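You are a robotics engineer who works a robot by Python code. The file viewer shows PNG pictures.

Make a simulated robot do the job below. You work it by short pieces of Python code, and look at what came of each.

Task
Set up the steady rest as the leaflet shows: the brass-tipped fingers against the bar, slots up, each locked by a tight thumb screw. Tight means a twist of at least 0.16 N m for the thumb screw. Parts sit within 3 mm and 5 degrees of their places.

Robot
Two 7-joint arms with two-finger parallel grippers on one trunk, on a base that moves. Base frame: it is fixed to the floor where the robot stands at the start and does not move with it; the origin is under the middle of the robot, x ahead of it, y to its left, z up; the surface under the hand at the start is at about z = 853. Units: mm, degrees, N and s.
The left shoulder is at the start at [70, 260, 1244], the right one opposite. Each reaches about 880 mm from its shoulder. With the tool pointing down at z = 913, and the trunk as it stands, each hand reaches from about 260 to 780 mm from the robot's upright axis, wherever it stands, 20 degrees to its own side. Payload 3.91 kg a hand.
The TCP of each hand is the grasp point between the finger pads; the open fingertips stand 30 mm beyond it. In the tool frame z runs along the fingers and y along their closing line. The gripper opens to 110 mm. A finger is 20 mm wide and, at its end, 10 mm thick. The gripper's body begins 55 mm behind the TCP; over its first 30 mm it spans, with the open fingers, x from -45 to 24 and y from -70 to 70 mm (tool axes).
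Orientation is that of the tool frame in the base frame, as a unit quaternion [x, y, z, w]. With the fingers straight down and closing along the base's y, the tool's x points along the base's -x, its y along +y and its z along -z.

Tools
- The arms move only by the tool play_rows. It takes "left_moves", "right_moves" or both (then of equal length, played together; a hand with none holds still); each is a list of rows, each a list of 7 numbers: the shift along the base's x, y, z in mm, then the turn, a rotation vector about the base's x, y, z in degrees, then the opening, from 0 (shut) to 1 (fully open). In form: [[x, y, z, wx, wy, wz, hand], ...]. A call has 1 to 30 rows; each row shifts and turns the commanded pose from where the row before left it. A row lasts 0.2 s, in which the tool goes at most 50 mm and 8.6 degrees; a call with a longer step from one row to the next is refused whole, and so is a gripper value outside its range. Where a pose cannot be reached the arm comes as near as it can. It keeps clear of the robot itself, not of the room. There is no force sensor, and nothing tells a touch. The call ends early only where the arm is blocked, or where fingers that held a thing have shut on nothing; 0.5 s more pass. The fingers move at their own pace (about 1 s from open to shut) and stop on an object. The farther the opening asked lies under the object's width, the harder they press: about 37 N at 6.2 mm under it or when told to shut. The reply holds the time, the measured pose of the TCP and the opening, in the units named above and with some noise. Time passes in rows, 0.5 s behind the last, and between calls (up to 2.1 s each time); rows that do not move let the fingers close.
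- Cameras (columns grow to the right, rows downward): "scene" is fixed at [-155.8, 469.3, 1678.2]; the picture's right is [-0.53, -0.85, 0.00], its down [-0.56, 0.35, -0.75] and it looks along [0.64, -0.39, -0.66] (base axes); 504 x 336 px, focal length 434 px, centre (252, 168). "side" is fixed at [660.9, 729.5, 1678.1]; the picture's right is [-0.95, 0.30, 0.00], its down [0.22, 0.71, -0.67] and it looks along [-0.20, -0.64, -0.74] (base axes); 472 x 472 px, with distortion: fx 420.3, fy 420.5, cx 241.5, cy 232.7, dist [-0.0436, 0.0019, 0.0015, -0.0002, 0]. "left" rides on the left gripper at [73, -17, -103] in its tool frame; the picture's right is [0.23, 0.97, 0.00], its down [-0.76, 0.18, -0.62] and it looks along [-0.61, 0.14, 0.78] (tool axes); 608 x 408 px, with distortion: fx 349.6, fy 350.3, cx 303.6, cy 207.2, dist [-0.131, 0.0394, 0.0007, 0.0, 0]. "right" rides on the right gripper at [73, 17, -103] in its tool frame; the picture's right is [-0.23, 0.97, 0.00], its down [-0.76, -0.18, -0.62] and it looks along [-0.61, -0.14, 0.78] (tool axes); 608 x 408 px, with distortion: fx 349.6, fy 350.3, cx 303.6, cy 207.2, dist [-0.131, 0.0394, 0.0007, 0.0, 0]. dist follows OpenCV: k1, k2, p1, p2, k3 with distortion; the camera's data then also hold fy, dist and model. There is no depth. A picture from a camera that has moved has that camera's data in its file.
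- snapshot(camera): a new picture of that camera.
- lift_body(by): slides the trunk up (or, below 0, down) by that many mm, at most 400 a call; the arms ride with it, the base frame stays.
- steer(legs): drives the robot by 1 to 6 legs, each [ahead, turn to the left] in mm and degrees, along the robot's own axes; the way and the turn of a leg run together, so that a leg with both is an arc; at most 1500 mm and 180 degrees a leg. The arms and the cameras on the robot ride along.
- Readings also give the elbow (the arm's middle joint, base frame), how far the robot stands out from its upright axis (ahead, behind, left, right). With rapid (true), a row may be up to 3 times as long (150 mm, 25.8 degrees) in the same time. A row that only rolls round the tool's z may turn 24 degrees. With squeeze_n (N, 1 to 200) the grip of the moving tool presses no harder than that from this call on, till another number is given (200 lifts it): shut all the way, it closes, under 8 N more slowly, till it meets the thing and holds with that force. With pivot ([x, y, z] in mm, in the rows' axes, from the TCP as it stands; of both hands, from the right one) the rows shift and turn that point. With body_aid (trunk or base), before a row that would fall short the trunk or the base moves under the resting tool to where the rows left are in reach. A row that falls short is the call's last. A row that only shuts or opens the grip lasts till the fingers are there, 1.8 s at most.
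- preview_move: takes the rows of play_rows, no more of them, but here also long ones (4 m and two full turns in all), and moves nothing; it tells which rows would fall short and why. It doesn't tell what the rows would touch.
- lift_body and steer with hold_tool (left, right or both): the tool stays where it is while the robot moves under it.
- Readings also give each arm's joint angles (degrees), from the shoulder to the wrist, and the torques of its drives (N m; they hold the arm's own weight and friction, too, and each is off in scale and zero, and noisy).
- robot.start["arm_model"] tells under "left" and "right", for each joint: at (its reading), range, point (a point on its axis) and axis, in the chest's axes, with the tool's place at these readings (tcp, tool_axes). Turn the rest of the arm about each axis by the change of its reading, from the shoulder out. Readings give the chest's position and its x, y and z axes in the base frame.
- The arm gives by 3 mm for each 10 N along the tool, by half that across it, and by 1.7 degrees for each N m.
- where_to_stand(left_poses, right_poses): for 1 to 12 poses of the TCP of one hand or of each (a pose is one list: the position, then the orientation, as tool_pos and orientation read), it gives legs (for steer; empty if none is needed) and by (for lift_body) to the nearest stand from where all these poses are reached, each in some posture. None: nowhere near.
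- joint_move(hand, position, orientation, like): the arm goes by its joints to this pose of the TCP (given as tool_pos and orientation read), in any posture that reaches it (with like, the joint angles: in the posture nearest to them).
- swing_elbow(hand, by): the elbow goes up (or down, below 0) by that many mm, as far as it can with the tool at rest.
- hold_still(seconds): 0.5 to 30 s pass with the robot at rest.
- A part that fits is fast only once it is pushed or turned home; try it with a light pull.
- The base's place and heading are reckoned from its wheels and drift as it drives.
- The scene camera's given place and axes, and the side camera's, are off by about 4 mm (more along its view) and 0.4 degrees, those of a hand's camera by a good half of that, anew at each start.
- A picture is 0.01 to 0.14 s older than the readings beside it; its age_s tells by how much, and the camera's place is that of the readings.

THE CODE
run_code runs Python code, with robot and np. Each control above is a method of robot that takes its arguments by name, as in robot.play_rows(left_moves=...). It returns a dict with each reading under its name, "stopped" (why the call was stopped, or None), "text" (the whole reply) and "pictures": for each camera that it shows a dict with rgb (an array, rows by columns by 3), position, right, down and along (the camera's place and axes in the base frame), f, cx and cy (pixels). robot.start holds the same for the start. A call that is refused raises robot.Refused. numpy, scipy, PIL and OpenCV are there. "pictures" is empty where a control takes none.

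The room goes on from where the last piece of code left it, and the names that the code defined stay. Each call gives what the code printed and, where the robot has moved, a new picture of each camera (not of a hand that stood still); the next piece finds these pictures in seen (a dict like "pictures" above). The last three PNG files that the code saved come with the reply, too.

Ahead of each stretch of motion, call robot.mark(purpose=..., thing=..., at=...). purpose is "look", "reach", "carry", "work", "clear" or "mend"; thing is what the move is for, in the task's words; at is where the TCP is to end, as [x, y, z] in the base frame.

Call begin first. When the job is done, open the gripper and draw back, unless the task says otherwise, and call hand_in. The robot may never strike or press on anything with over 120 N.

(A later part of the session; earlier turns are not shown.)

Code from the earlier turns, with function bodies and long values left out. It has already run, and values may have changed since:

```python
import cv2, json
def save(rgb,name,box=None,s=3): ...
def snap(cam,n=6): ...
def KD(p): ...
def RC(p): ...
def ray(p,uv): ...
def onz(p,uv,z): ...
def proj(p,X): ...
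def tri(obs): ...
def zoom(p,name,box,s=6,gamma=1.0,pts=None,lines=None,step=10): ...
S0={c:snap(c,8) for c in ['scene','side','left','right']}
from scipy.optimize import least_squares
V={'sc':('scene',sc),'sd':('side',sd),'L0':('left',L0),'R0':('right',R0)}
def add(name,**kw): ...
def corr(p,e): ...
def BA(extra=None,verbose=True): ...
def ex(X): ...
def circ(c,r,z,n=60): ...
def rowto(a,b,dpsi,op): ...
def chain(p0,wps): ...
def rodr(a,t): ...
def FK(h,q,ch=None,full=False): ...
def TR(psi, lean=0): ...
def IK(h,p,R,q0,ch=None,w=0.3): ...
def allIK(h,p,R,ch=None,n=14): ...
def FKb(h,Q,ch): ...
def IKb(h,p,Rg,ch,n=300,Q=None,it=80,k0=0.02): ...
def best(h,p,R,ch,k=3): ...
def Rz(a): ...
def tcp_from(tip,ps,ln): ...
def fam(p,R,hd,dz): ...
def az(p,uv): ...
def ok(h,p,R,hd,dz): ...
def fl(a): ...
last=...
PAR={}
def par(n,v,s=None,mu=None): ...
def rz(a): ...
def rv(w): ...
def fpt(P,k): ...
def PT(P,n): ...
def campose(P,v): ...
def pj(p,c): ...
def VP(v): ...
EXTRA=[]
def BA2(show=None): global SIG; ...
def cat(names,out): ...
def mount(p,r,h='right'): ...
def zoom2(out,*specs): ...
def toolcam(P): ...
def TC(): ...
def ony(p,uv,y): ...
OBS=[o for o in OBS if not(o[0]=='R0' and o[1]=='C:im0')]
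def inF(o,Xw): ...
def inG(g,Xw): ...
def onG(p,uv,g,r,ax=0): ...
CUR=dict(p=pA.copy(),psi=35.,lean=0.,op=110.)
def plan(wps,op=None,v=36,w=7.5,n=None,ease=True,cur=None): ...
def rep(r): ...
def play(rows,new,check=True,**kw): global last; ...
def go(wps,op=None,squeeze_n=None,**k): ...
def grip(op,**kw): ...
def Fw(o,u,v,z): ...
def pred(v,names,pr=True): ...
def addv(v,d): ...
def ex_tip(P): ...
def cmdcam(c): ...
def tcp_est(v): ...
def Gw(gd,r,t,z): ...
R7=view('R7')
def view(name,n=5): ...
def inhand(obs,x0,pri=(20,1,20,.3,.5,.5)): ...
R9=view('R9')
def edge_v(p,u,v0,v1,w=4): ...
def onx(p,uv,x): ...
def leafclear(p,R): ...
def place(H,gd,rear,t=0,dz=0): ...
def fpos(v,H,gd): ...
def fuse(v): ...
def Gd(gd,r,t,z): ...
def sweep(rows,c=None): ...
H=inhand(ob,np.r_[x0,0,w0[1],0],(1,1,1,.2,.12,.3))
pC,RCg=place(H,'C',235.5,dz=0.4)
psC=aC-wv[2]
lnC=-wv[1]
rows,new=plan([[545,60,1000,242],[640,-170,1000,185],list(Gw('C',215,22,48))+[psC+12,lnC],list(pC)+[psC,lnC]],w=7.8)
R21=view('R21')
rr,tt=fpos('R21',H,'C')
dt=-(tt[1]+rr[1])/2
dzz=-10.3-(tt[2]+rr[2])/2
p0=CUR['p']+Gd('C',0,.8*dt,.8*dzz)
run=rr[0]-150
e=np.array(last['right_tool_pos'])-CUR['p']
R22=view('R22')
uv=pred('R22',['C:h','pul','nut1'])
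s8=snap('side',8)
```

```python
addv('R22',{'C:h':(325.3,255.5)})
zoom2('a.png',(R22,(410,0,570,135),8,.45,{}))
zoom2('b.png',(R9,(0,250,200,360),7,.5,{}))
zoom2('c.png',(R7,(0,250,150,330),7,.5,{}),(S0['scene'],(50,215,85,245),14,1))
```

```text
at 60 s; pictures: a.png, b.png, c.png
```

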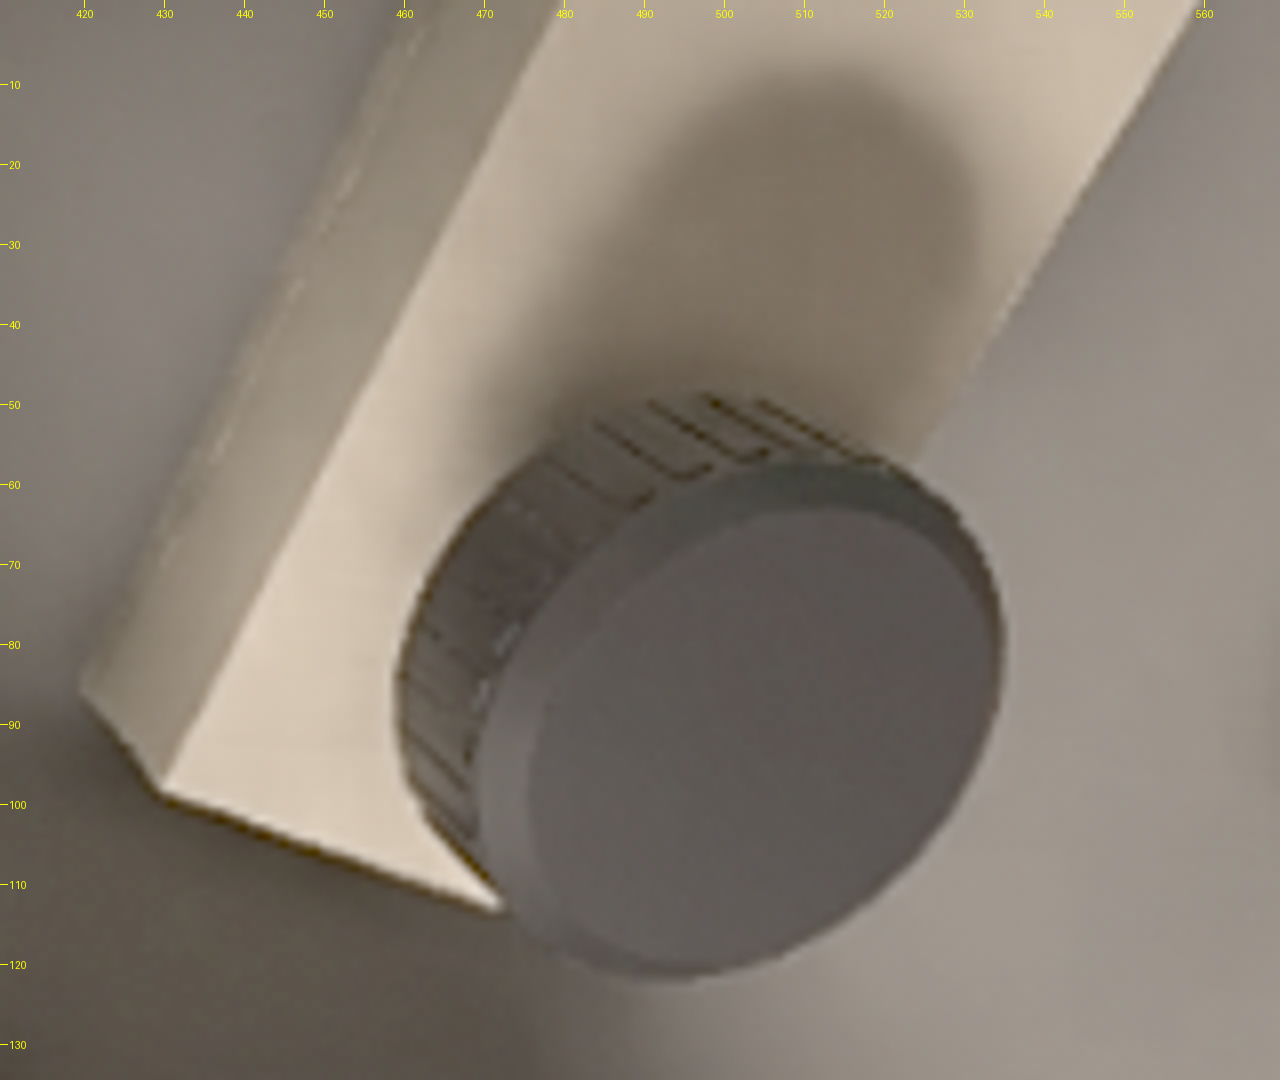

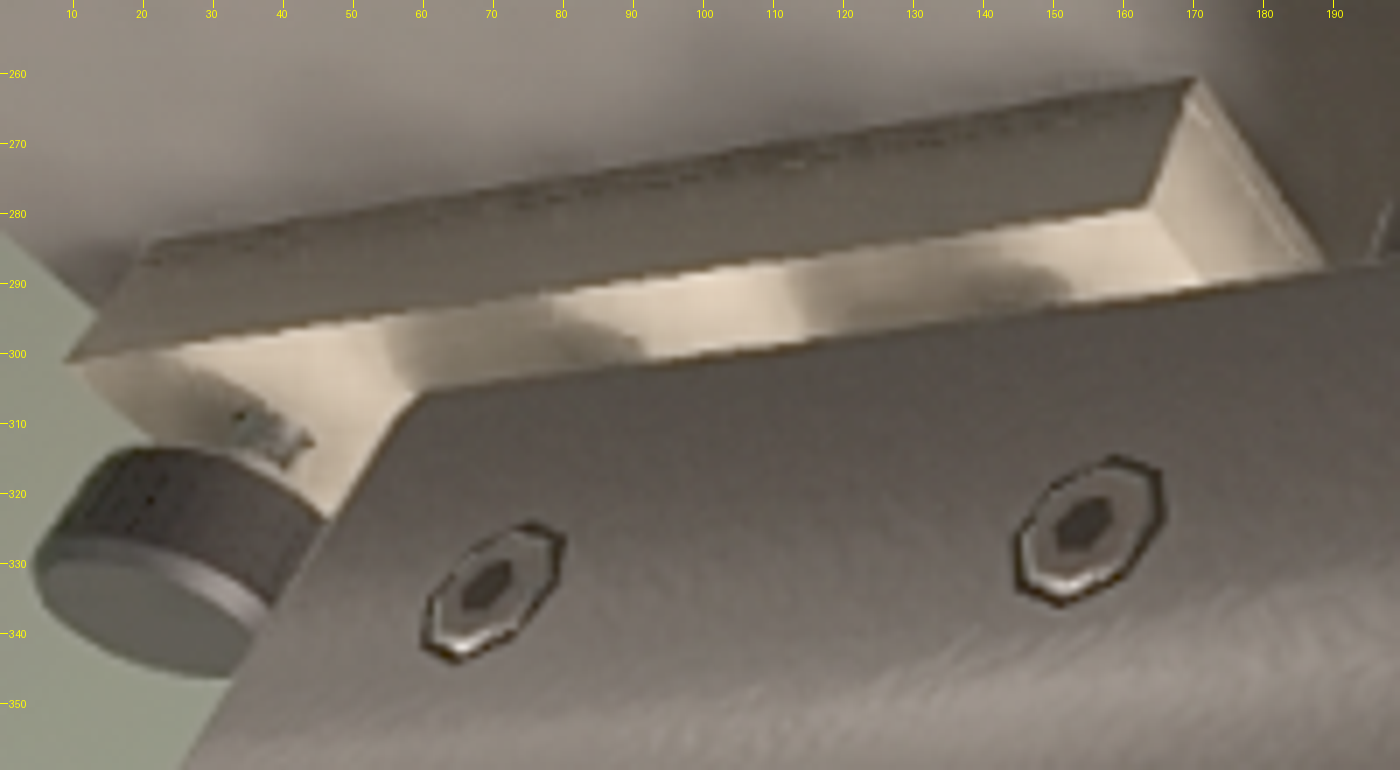

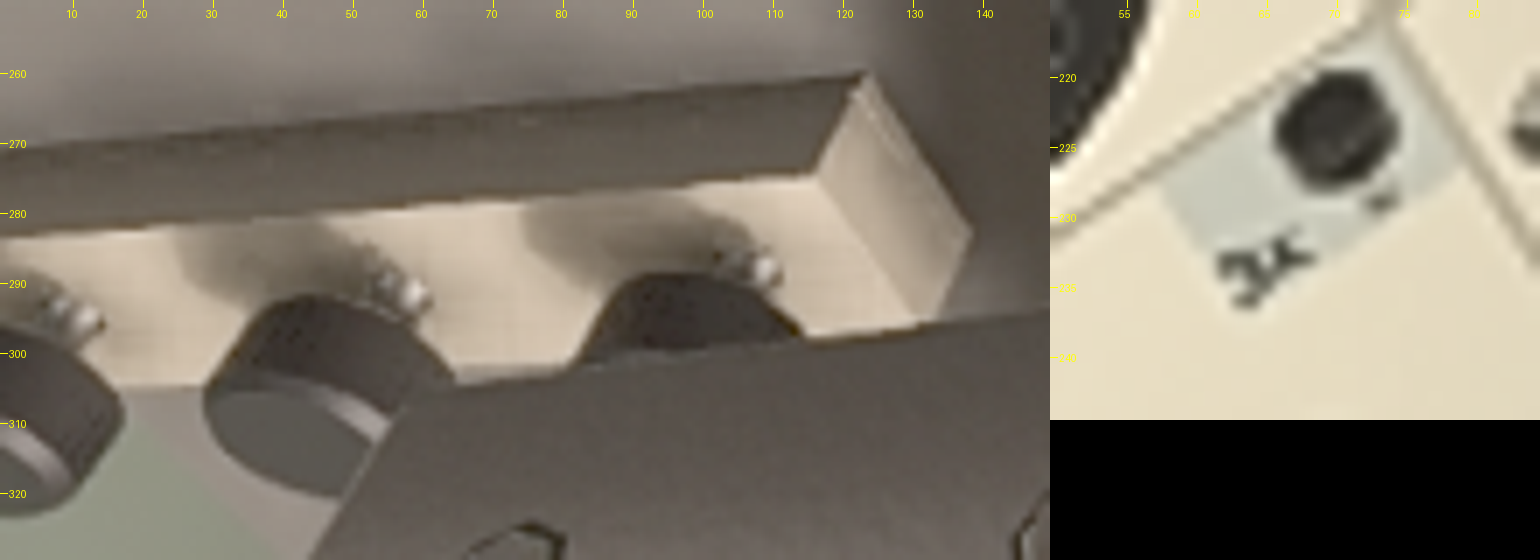

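```python
for k in ['s1','s2','s3']:
    par(k.upper(),PAR[k][:2]); PAR.pop(k)
OBS=[o for o in OBS if o[1] not in('s1','s2','s3')]
par('sd_',[900,14,16,2,15])
CIR=[('R22','S1','t',[(511,62.8),(475.4,98),(495,66.7),(482,79),(533,81),(526,67),(480,113),(496,120),(520,109.7)]),
('R22','S1','c',[(511,57),(469.2,97),(535.2,81),(494,122.2),(478,116.5)]),
('R22','S1','b',[(458.7,86),(466,66.5),(499,48.7)]),
('R21','S2','t',[(568,123.4),(533.5,154),(540,136.3),(552,127.2),(584.3,137),(538,166.5),(565,165.3)]),
('R21','S2','c',[(568,117.3),(527,153),(586.5,134)]),('R21','S2','b',[(515.4,141),(522,123.5),(553,106.7)]),
('R21','S1','t',[(497,217.2),(468.3,239),(476,224.5),(512.7,229)]),('R21','S1','c',[(463.2,238),(496,211.5)]),('R21','S1','b',[(456.7,223)]),
('R9','S3','t',[(14,329.2),(26,333.7),(32,346.3),(13,341)]),('R9','S3','c',[(13,326),(4.5,331)]),('R9','S3','b',[(25,313.1),(40,318.8)]),
('R7','S2','t',[(37,305.3),(47,320.2),(33,314.6)]),('R7','S2','b',[(45,291.6)]),('R7','S1','b',[(93,288.3)]),
('R0','S1','t',[(347,132.2),(349.5,112.8),(337.5,122)]),('R0','S1','c',[(359.6,121)]),
('R0','S2','c',[(318.9,144),(296,144)]),('R0','S2','t',[(307.6,155)]),('R0','S3','c',[(259.4,166),(282,166)]),('R0','S3','t',[(271,176.2)]),('R0','S3','b',[(270,153)]),('R0','S2','b',[(307.5,130.3)]),('R0','S1','b',[(347,106.2)])]
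def camdirs(p,uvs):
    K,D=KD(p); n=cv2.undistortPointsIter(np.array(uvs,float)[:,None],K,D,None,None,(3,50,1e-9))[:,0]; return np.c_[n,np.ones(len(n))]
CD={}
def ex_cir(P):
    zs,rt,R_,ch,hh=P['sd_']; out=[]; cp={}
    for i,(v,s,l,uvs) in enumerate(CIR):
        if i not in CD: CD[i]=camdirs(V[v][1],uvs)
        if v not in cp: cp[v]=campose(P,v)
        o,R=cp[v]; d=CD[i]@R; z,r={'t':(zs,rt),'c':(zs-ch,R_),'b':(zs-hh,R_)}[l]
        t=(z-o[2])/d[:,2]; Xw=o+d*t[:,None]
        out.append((np.linalg.norm(Xw[:,:2]-P[s],axis=1)-r)/(t/350*.6))
    return np.concatenate(out)
EXTRA[:]=[ex_tip,ex_cir]
add('hold1',R0=(352.3,94),R9=(163,279),R7=(115.7,274.4)); add('hold2',R0=(366.2,116),R22=(429.2,98.5))
BA2(['right','ring','S1','S2','S3','sd_','hold1','hold2'])
for v in ['R16','R17']:
    c0=np.array({'R16':(0,0),'R17':(2.2,5.8)}[v]); print([np.linalg.norm(onG(VP(v),np.array(uv)+c0,'B',0,2)[:2]-[82,0]).round(2) for uv in [(276.5,37.5),(287,39.5),(293.7,49),(267,46),(265.7,56),(272.5,65),(283,66.8)]])
print([onz(VP('R7'),uv,PAR['hold1'][2])[:2]-PAR['S2'] for uv in [(52,286),(61,292)]])
```

```text
chi2 370 dof 461
  out L1 A:om3 [-0.94 -0.38]
  out R3 B:op1 [-0.12  0.82]
  out R3 C:im0 [-0.83  0.07]
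  out R3 A:ip0 [-0.98  0.16]
  out R6 A:om1 [-0.82  0.07]
right [-0.82 -0.89  0.2  -0.04  0.11  0.  ] +- [0.16 0.38 0.57 0.06 0.05 0.04]
ring [ 560.54 -160.02  935.13  201.02] +- [0.24 0.22 0.62 0.05]
S1 [ 602.06 -310.43] +- [0.35 0.32]
S2 [ 623.56 -366.36] +- [0.38 0.36]
S3 [ 645.12 -422.38] +- [0.6  0.58]
sd_ [901.03  13.02  14.95   1.98  14.69] +- [0.67 0.06 0.08 0.17 0.17]
hold1 [ 577.9  -298.14  873.84] +- [0.6  0.37 0.82]
hold2 [ 611.51 -285.03  873.65] +- [0.39 0.33 0.81]
[np.float64(5.41), np.float64(5.19), np.float64(5.11), np.float64(5.22), np.float64(5.23), np.float64(4.99), np.float64(5.03)]
[np.float64(5.47), np.float64(5.23), np.float64(5.09), np.float64(5.29), np.float64(5.27), np.float64(4.99), np.float64(4.98)]
[array([-7.95, -3.09]), array([-0.04,  4.63])]
at 60 s; pictures: none, as the robot has not moved
```

```python
robot.mark(purpose='clear',thing='third brass-tipped finger',at=fl(CUR['p']+[0,0,32]))
grip(40)
R23=view('R23')
s=PAR['S1']; robot.mark(purpose='reach',thing='first thumb screw',at=fl([s[0],s[1],917]))
ra,na=plan([list(CUR['p']+Gd('C',2,0,30))+[psC,0]],n=2)
rb,nb=plan([[615,-293,975,205],[s[0],s[1],945,225]],cur=na,w=8)
play(ra+rb,nb)
R24=view('R24')
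def headlines(p,c,z):
    zs,rt,R_,ch,hh=PAR['sd_']; return [proj(p,circ(c,rt,z)),proj(p,circ(c,R_,z-ch)),proj(p,circ(c,R_,z-hh))]
zoom2('a.png',(R24,(240,100,370,215),8,.5,dict(lines=headlines(VP('R24'),PAR['S1'],PAR['sd_'][0])))),(R23,(240,75,360,290),4,.6,dict(pts=pred('R23',['C:h']))))
```

```text
Traceback (most recent call last):
  File "code51", line 12
    zoom2('a.png',(R24,(240,100,370,215),8,.5,dict(lines=headlines(VP('R24'),PAR['S1'],PAR['sd_'][0])))),(R23,(240,75,360,290),4,.6,dict(pts=pred('R23',['C:h']))))
                                                                                                                                                                  ^
SyntaxError: unmatched ')'
at 60 s; pictures: none, as the robot has not moved
```

```python
robot.mark(purpose='clear',thing='third brass-tipped finger',at=fl(CUR['p']+[0,0,32]))
grip(40)
R23=view('R23')
s=PAR['S1']; robot.mark(purpose='reach',thing='first thumb screw',at=fl([s[0],s[1],917]))
ra,na=plan([list(CUR['p']+Gd('C',2,0,30))+[psC,0]],n=2)
rb,nb=plan([[615,-293,975,205],[s[0],s[1],945,225]],cur=na,w=8)
play(ra+rb,nb)
R24=view('R24')
def headlines(p,c,z):
    zs,rt,R_,ch,hh=PAR['sd_']; return [proj(p,circ(c,rt,z)),proj(p,circ(c,R_,z-ch)),proj(p,circ(c,R_,z-hh))]
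hl=headlines(VP('R24'),PAR['S1'],PAR['sd_'][0])
zoom2('a.png',(R24,(240,100,370,215),8,.5,dict(lines=hl)),(R23,(240,75,360,290),4,.6,dict(pts=pred('R23',['C:h']))))
```

```text
t 60.6 cmd [ 653.29 -236.78  944.74] 140.7 err [ 1.21 -1.22 -0.84] [-0.13  0.02  0.01] open 39.6 chest z 1408.7 stop None
   q [68.3, 68.0, -102.4, 84.7, -56.9, -5.1, -1.1] tq [13.7, 7.3, 5.55, -0.46, 0.14, 0.19, -0.14]
t 63.9 cmd [ 602.06 -310.43  945.  ] 225.0 err [-0.16 -0.57 -0.4 ] [-0.11 -0.04  0.18] open 39.6 chest z 1409.1 stop None
   q [71.0, 79.3, -112.2, 94.4, -49.4, -6.5, -88.2] tq [9.7, 7.45, 5.34, 0.18, 0.16, 0.15, -0.07]
{'C:h': (323.3, 251.6)}
at 64 s; pictures: scene, right, side, a.png
```

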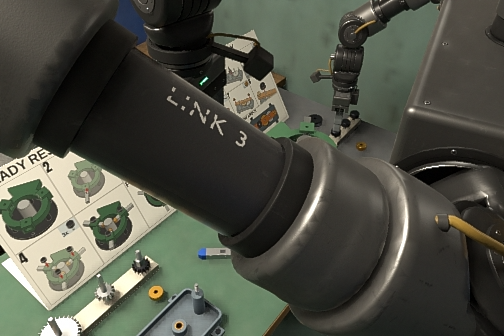

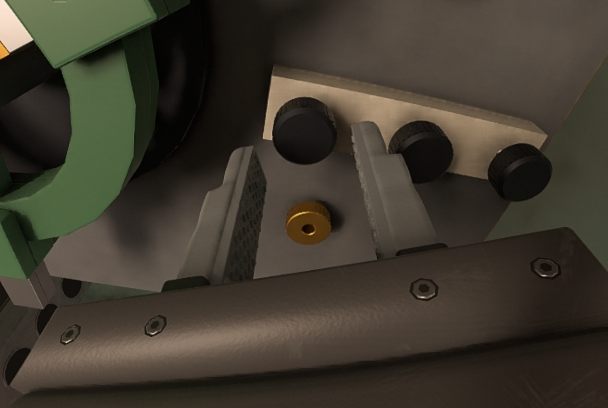

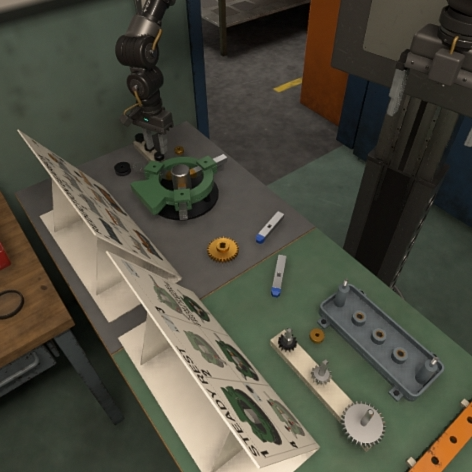

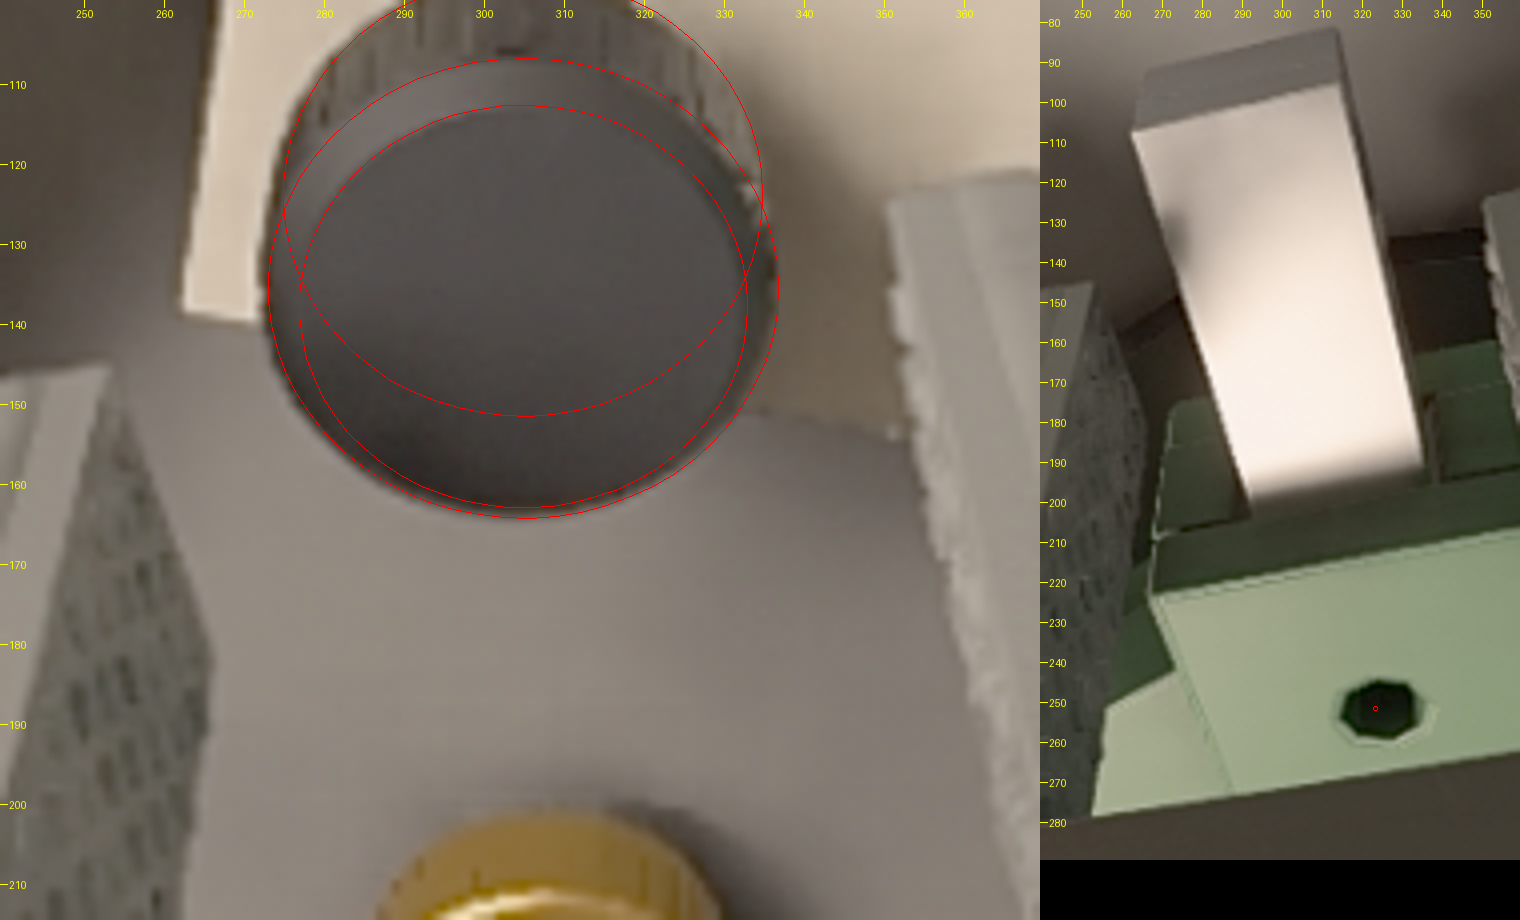

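```python
from scipy.ndimage import map_coordinates, gaussian_filter
def edgefit(p,model,x0,pri,rads=(4,2.5,1.5),sig=.4,mask=None,thr=1.0):
    g=gaussian_filter(255*(p['rgb']/255.)**.6,(.6,.6,0)); x=np.array(x0,float); x0=x.copy()
    for rad in rads:
        Xa,Xb=model(x,x0); a=proj(p,Xa); b=proj(p,Xb); t=(b-a); t/=np.linalg.norm(t,axis=1)[:,None]; n=np.c_[-t[:,1],t[:,0]]
        s=np.arange(-rad-.5,rad+.51,.1); Pq=a[:,None]+n[:,None]*s[None,:,None]
        I=sum(np.stack([map_coordinates(g[...,c],[Pq[...,1]+k*t[:,1:2],Pq[...,0]+k*t[:,0:1]],order=3,mode='nearest') for c in range(3)],-1) for k in(-1,0,1))/3
        G=np.linalg.norm(I[:,10:]-I[:,:-10],axis=2); j=G.argmax(1); tg=a+n*s[5:-5][j][:,None]
        okk=(j>0)&(j<G.shape[1]-1)&(G.max(1)>thr*2)&(a[:,0]>3)&(a[:,0]<604)&(a[:,1]>3)&(a[:,1]<308-a[:,0]*.145)
        if mask is not None: okk&=mask(a)
        f=lambda y:np.r_[(((proj(p,model(y,x0)[0])-tg)*n).sum(1)/sig)[okk],(y-x0)/pri]
        sol=least_squares(f,x,loss='soft_l1'); x=sol.x
    return x,tg[okk],float(np.median(np.abs(sol.fun[:-len(x)]))*sig)
def headmodel(p,up):
    def m(x,x0):
        zs,rt,R_,ch,hh=PAR['sd_']; d=np.array(p['position'])-x0; a0=np.arctan2(d[1],d[0]); A=[];Bq=[]
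        for r,dz,lo,hi,n in [(rt,0,-60,60,13),(R_,ch,-50,50,9),(R_,ch,100,260,25),(R_,hh,-75,75,17)]:
            an=a0+np.radians(np.linspace(lo,hi,n))
            for L,e in((A,0),(Bq,.02)): L.append(np.c_[x[0]+r*np.cos(an+e),x[1]+r*np.sin(an+e),np.full(n,x[2]-up*dz)])
        return np.vstack(A),np.vstack(Bq)
    return m
def TP(p): q=TC(); q['rgb']=p['rgb']; return q
def headtool(p,x0,pri=(3,3,3),**k):
    q=TP(p); return edgefit(q,headmodel(q,-1),x0,np.array(pri,float),**k)
pts=[]
for k in ['S1','S2','S3']:
    q=VP('R24'); x,tg,e=edgefit(q,headmodel(q,1),np.r_[PAR[k],PAR['sd_'][0]],np.array([3,3,.05])); print(k,x,x[:2]-PAR[k],e); pts+=list(tg)
x,tg,e=headtool(R24,[0,0,43.7]); print(x,e, tcp_est('R24')[0]-CUR['p'])
uv=pred('R24',['nut1','hold1','hold2','C:om0','C:im0','C:om3'])
zoom2('a.png',(R24,(255,55,560,250),5,.5,dict(pts=pts+list(uv))))
zoom2('b.png',(R24,(0,0,200,100),6,.6,dict(pts=list(uv))))
```

```text
S1 [ 601.78 -310.14  901.03] [-0.29  0.29] 0.1958648782459797
S2 [ 623.08 -366.13  901.01] [-0.48  0.24] 0.20799214081169426
S3 [ 644.43 -422.18  901.03] [-0.69  0.2 ] 0.19944831874529742
[-0.2  -0.96 43.98] 0.2018622380538977 [ 0.47 -0.24 -0.14]
{'nut1': (309.0, 229.5), 'hold1': (262.8, 139.0), 'hold2': (271.4, 74.8), 'C:om0': (157.2, 17.4), 'C:im0': (54.8, 68.0), 'C:om3': (189.7, 0.9)}
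at 64 s; pictures: a.png, b.png
```

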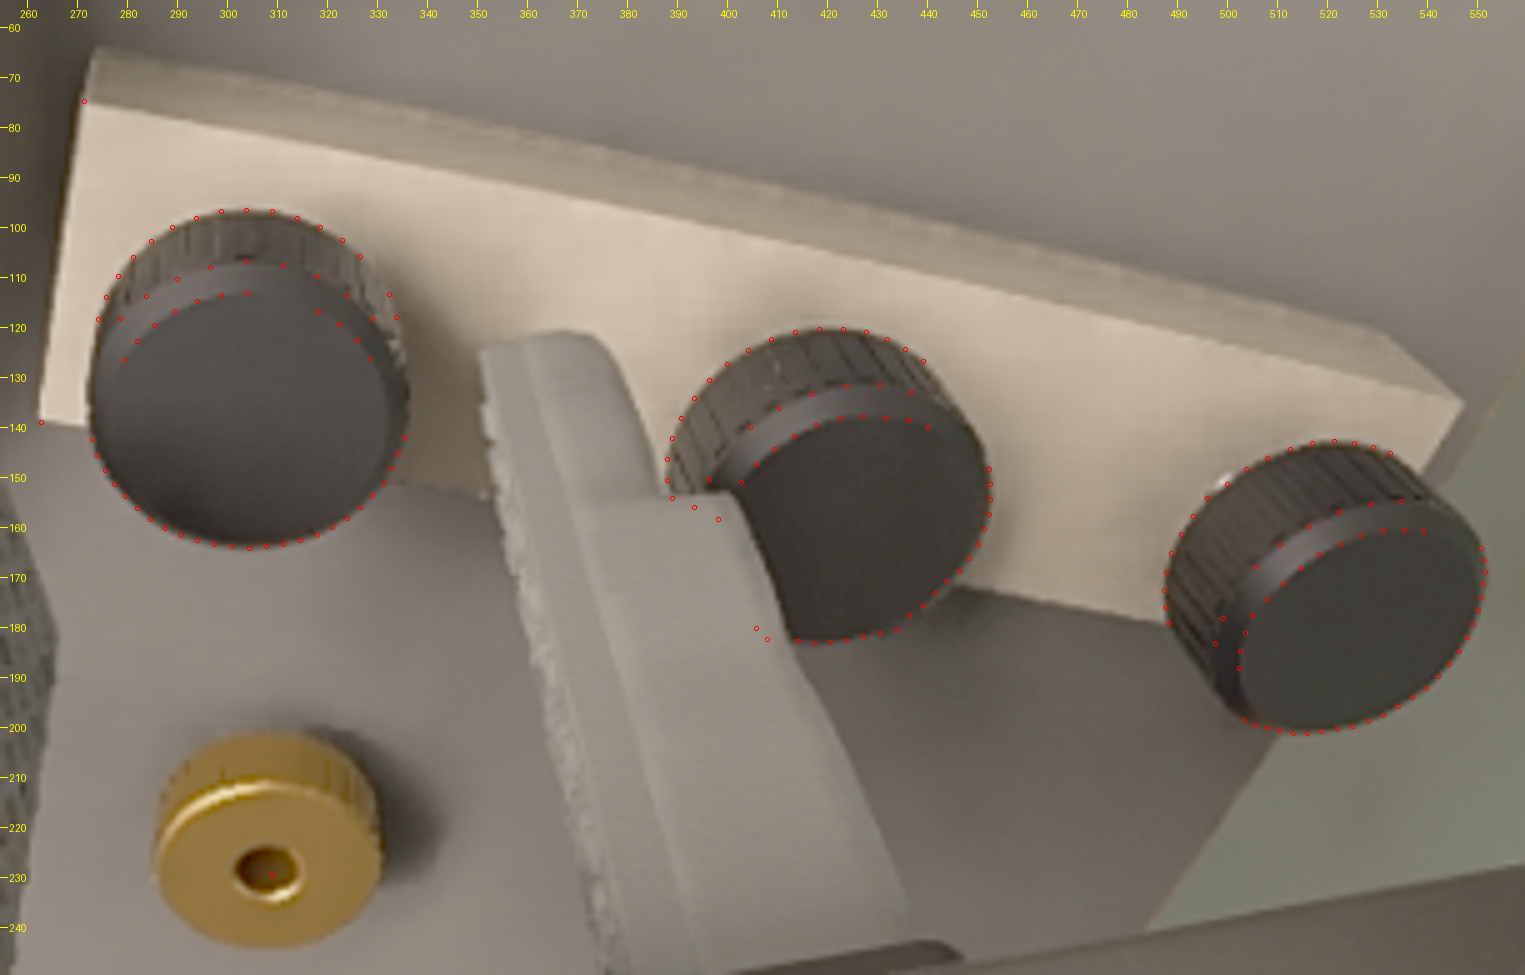

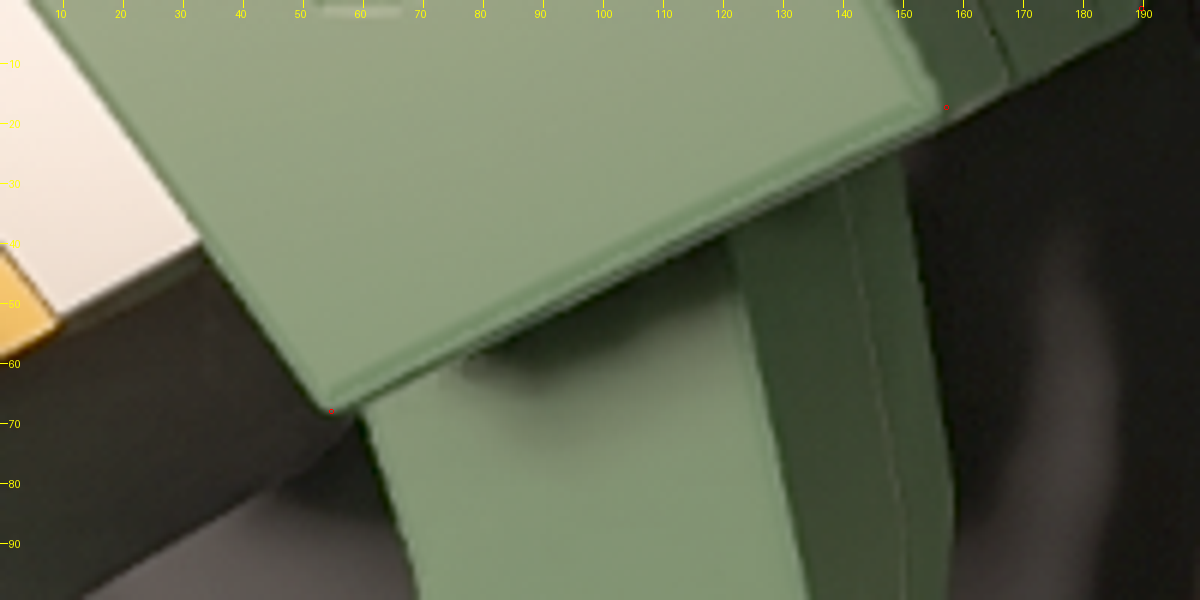

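```python
addv('R24',{'nut1':(308,229.1),'hold1':(262,138.7),'hold2':(270.8,74.7),'C:om0':(156.6,17.5),'C:im0':(54.2,68.6)}); addv('R23',{'C:h':(325.3,252.5)})
g=CUR['p']+TR(CUR['psi'])@np.array([-.15,-.7,0]); g[2]=916.2
go([list(g)+[225]],v=15)
grip(0,squeeze_n=14)
R25=view('R25'); x,tg,e=headtool(R25,[0,0,15],pri=(3,3,.7)); print(x,e)
hB=PT(PAR,'B:h'); robot.mark(purpose='carry',thing='first thumb screw',at=fl(hB+[0,0,40]))
ra,na=plan([list(g+[0,0,24])+[225]],n=3); rb,nb=plan([list(g+[-3,22,80])+[240]],cur=na,n=3)
play(ra+rb,nb)
R26=view('R26'); x,tg,e=headtool(R26,[0,0,15],pri=(3,3,.7)); print(x,e)
s8=snap('side',10); c8=snap('scene',10)
pe,Re=tcp_est('R26'); ax=[pe+Re@[0,0,z] for z in (15,30,40,50,60,70)]
us=proj(VP('sd'),ax); uc=proj(VP('sc'),ax); print(us,uc)
bx=lambda u:(int(u[2][0])-18,int(u[2][1])-22,int(u[2][0])+18,int(u[2][1])+18)
zoom2('a.png',(s8,bx(us),18,.6,dict(pts=us,step=5)),(c8,bx(uc),18,.6,dict(pts=uc,step=5)))
zoom2('b.png',(R25,(250,90,370,220),6,.5,{}),(R26,(250,90,370,220),6,.5,dict(pts=tg)))
```

```text
t 64.9 cmd [ 601.46 -310.04  916.2 ] 225.0 err [ 0.94 -0.76 -0.7 ] [-0.11 -0.04  0.03] open 39.6 chest z 1409.1 stop None
   q [66.8, 76.4, -113.2, 90.7, -44.2, -5.9, -88.6] tq [9.43, 9.04, 4.61, -0.21, 0.28, 0.12, -0.1]
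t 66.7 cmd [ 601.46 -310.04  916.2 ] 225.0 err [ 0.34 -0.76  0.6 ] [0.02 0.26 0.18] open 29.3 chest z 1409.1 stop None
   q [66.8, 76.5, -113.1, 90.8, -44.3, -5.8, -88.6] tq [10.64, 8.28, 5.34, -0.41, 0.17, 0.04, -0.08]
[ 0.03  0.06 15.31] 0.22542843412454633
t 69.9 cmd [ 598.46 -288.04  996.2 ] 240.0 err [-0.96  0.54 -1.  ] [0.1  0.06 0.  ] open 29.3 chest z 1409.1 stop None
   q [76.4, 81.9, -107.2, 102.3, -60.2, -8.0, -98.0] tq [10.02, 5.54, 7.17, -0.11, 0.14, 0.14, 0.01]
[ 0.01  0.02 15.3 ] 0.2307779043848558
[[156.58 135.44]
 [157.36 139.85]
 [157.88 142.74]
 [158.39 145.6 ]
 [158.89 148.43]
 [159.39 151.22]] [[334.1  110.2 ]
 [333.4  114.54]
 [332.93 117.39]
 [332.47 120.22]
 [332.01 123.01]
 [331.56 125.78]]
at 70 s; pictures: scene, right, side, a.png, b.png
```

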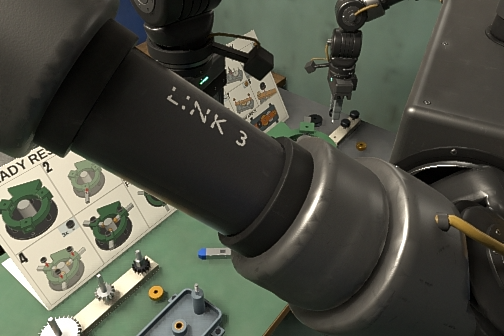

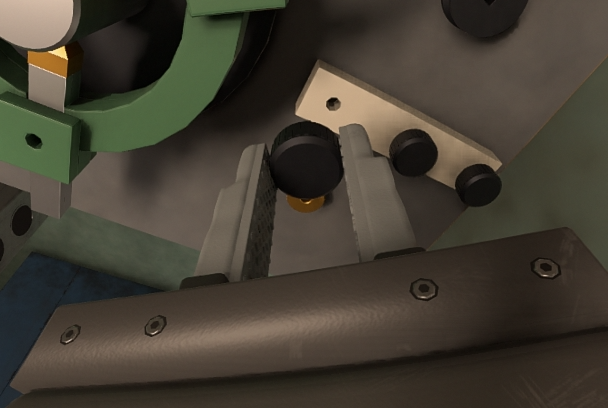

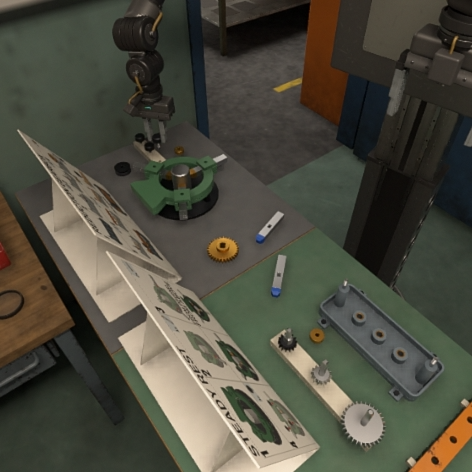

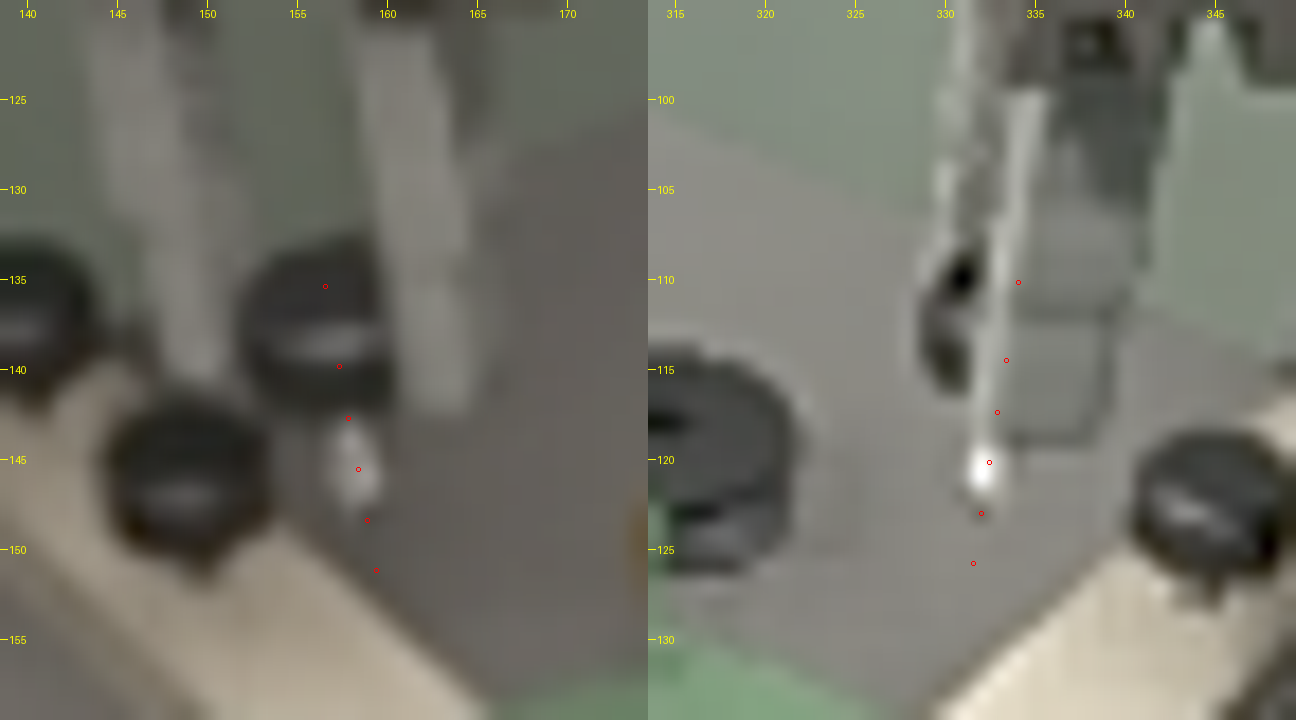

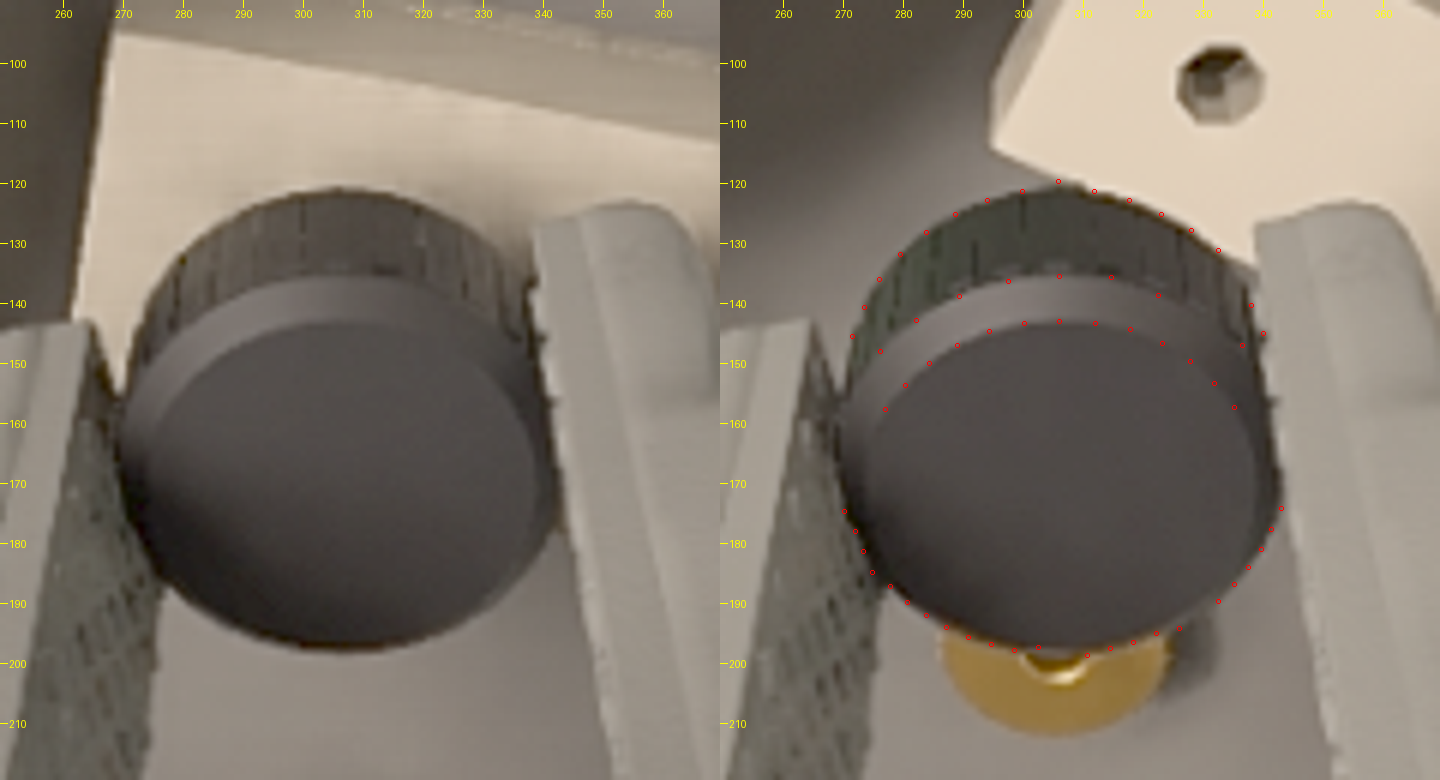

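```python
BA2(['right','ring','rd','S2','S3','sd_'])
hB=PT(PAR,'B:h'); print(hB)
go([[592,-225,1018,268],[578,-115,1018,318],list(hB+[0,0,65])+[335]],w=8)
R27=view('R27')
def guidemodel(p,gd,sides=('o','i','p','m'),inset=0.):
    rh,ri,ro,hw,zb=PAR['rd']; A=[];Bq=[]
    for s_ in sides:
        for f in np.linspace(.1,.9,12):
            if s_ in 'oi': a=np.array([ro if s_=='o' else ri,(2*f-1)*hw,0]); b=a+[0,.3,0]
            else: a=np.array([ri+f*(ro-ri),hw if s_=='p' else -hw,0]); b=a+[.3,0,0]
            A.append(Gw(gd,*a));Bq.append(Gw(gd,*b))
    A=np.array(A);Bq=np.array(Bq)
    return lambda x,x0:(A+x,Bq+x)
def glines(p,gd):
    rh,ri,ro,hw,zb=PAR['rd']; c=[(ri,hw),(ro,hw),(ro,-hw),(ri,-hw),(ri,hw)]
    return [proj(p,[Gw(gd,a,b,0) for a,b in c]),proj(p,circ(PT(PAR,gd+':h'),5,PAR['ring'][2]))]
q=VP('R27')
zoom(R27,'a.png',(220,40,400,200),8,.5,lines=glines(q,'B')+[proj(TC(),circ([0,0],4,58))])
s8=snap('side',10); pe,Re=tcp_est('R27'); us=proj(VP('sd'),[pe+Re@[0,0,z] for z in (15,30,40,50,60,70)])
zoom(s8,'b.png',bx(us),18,.6,pts=us,step=5); print(pe-hB)
```

```text
chi2 376 dof 473
  out L1 A:om3 [-0.95 -0.38]
  out R3 B:op1 [-0.11  0.82]
  out R3 C:im0 [-0.84  0.06]
  out R3 A:ip0 [-0.99  0.17]
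  out R6 A:om1 [-0.82  0.06]
right [-0.85 -0.97  0.19 -0.02  0.1  -0.01] +- [0.15 0.38 0.55 0.06 0.05 0.04]
ring [ 560.42 -160.07  935.16  201.  ] +- [0.2  0.19 0.61 0.05]
rd [ 81.87  63.53 104.48  20.57  12.91] +- [0.09 0.08 0.1  0.04 0.23]
S2 [ 623.39 -366.34] +- [0.34 0.32]
S3 [ 644.94 -422.33] +- [0.57 0.54]
sd_ [901.01  13.01  14.95   1.98  14.69] +- [0.65 0.06 0.08 0.16 0.17]
[573.23 -79.21 935.16]
t 74.1 cmd [ 573.23  -79.21 1000.16] 335.0 err [-1.93 -1.19  0.34] [-0.11  0.02 -0.07] open 29.3 chest z 1408.5 stop None
   q [82.4, 54.8, -110.3, 108.6, -66.0, -12.4, -159.6] tq [17.16, 2.74, 6.82, 0.93, 0.23, 0.26, -0.14]
[-1.04 -0.81 65.54]
at 74 s; pictures: scene, right, side, a.png, b.png
```

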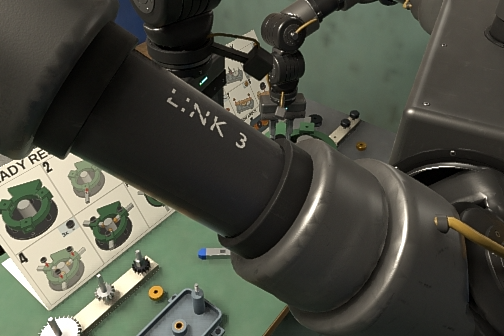

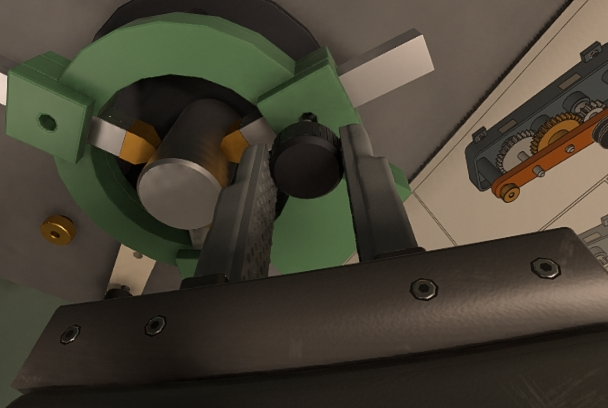

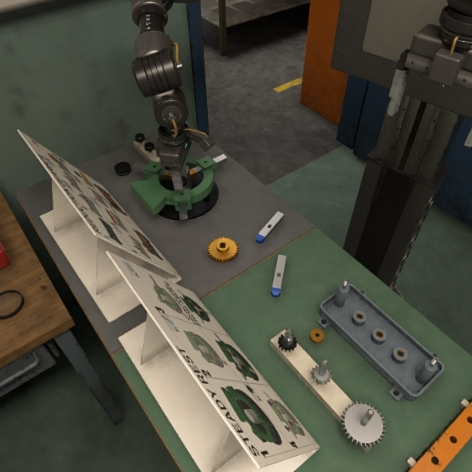

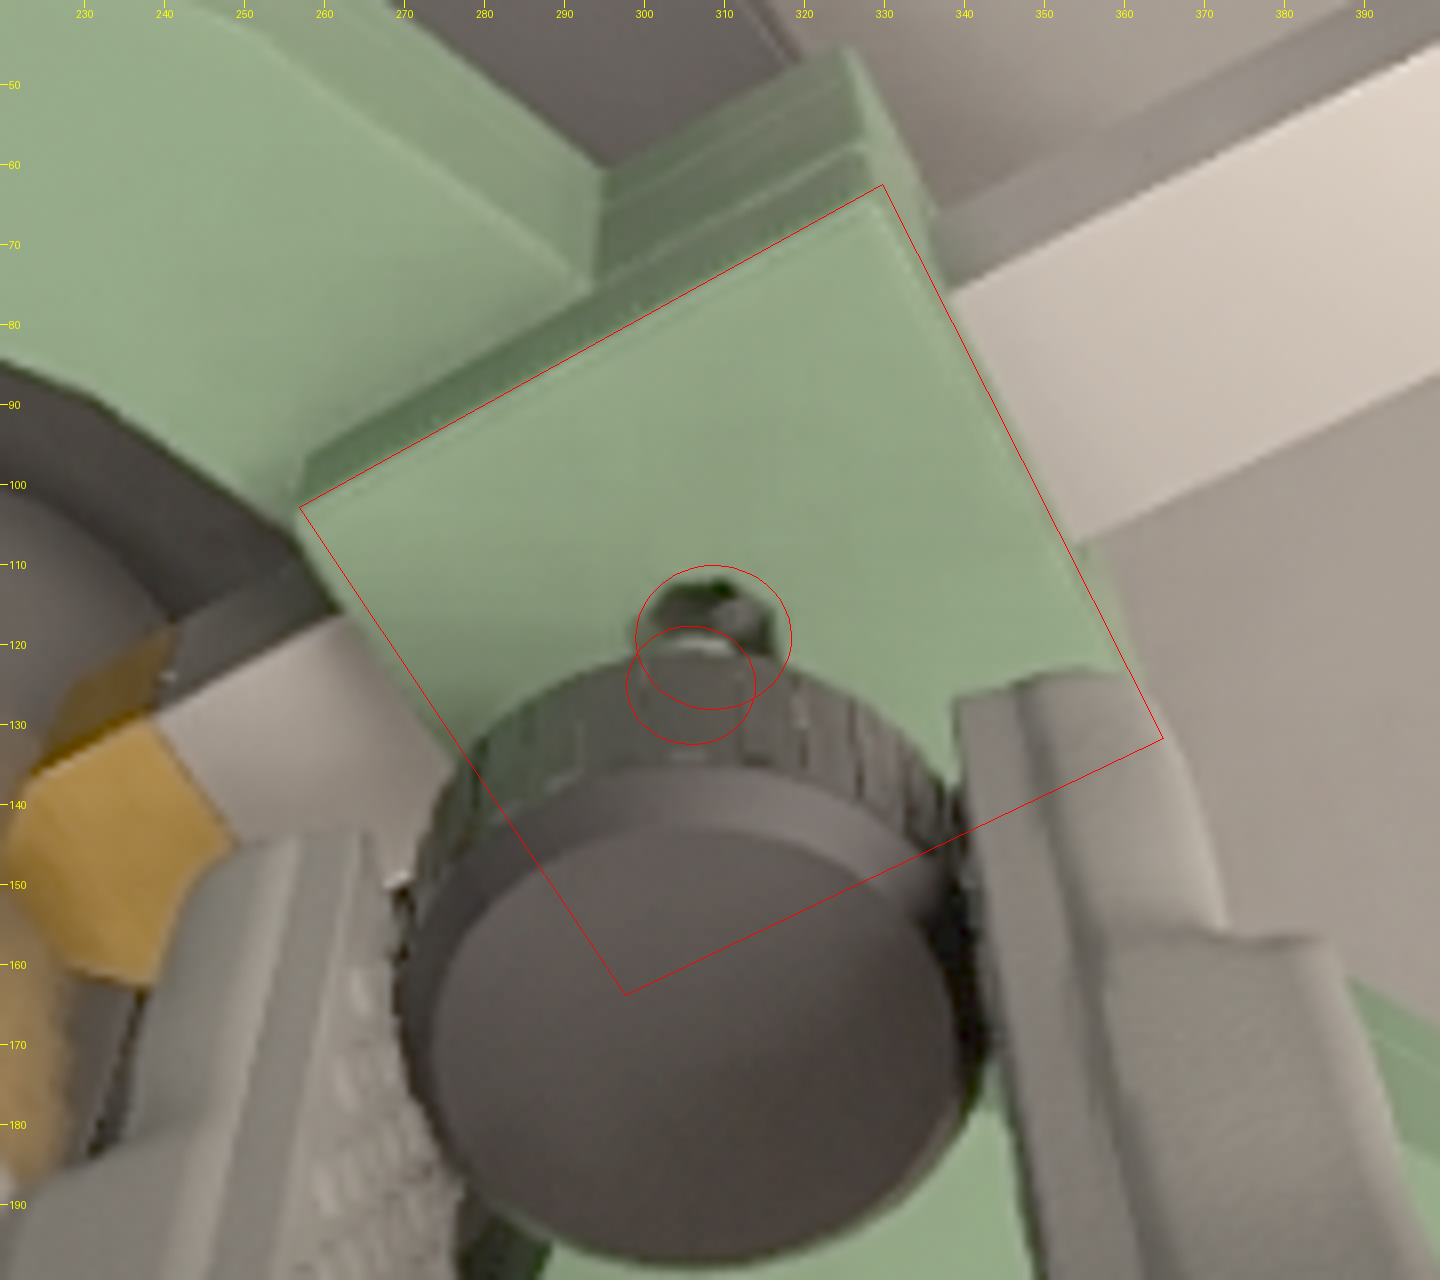

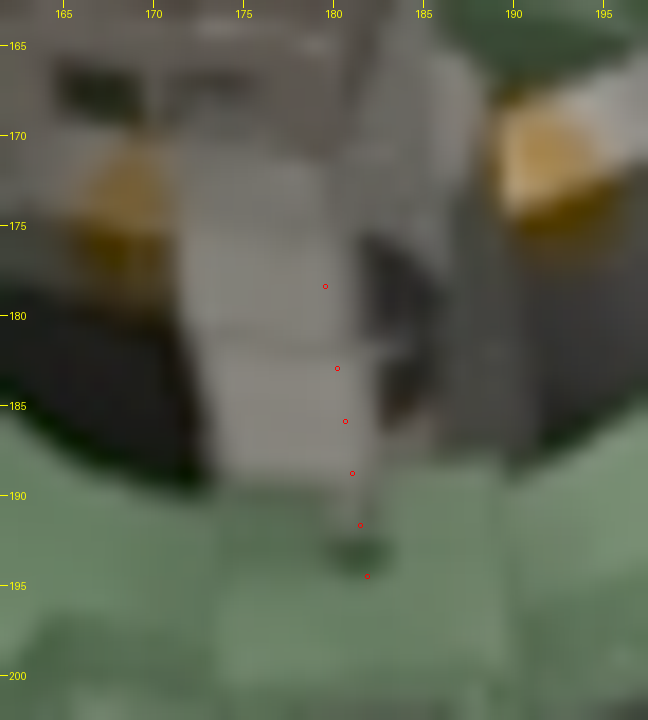

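```python
names=[g_+':'+k for g_ in 'ABC' for k in ['h','op0','om0','ip0','im0','op3','om3']]+['nut1']
uv=pred('R27',names)
zoom2('a.png',(R27,(0,40,110,175),7,.55,dict(pts=uv)),(R27,(245,35,350,130),8,.55,dict(pts=uv)))
```

```text
{'A:h': (49.5, 121.5), 'A:op0': (6.7, 133.1), 'A:om0': (10.0, 68.7), 'A:ip0': (76.3, 163.5), 'A:im0': (88.2, 105.3), 'A:op3': (43.5, 107.6), 'A:om3': (51.4, 49.7), 'B:h': (308.7, 119.3), 'B:op0': (329.8, 62.6), 'B:om0': (365.0, 131.9), 'B:ip0': (256.9, 102.9), 'B:im0': (297.7, 164.0), 'B:op3': (326.0, 44.4), 'B:om3': (356.8, 105.4), 'C:h': (209.1, 274.9), 'C:op0': (239.9, 294.6), 'C:om0': (188.2, 293.1), 'C:ip0': (233.7, 258.4), 'C:im0': (176.5, 257.1), 'C:op3': (245.8, 260.4), 'C:om3': (198.5, 259.4), 'nut1': (55.6, 233.5)}
at 74 s; pictures: a.png
```

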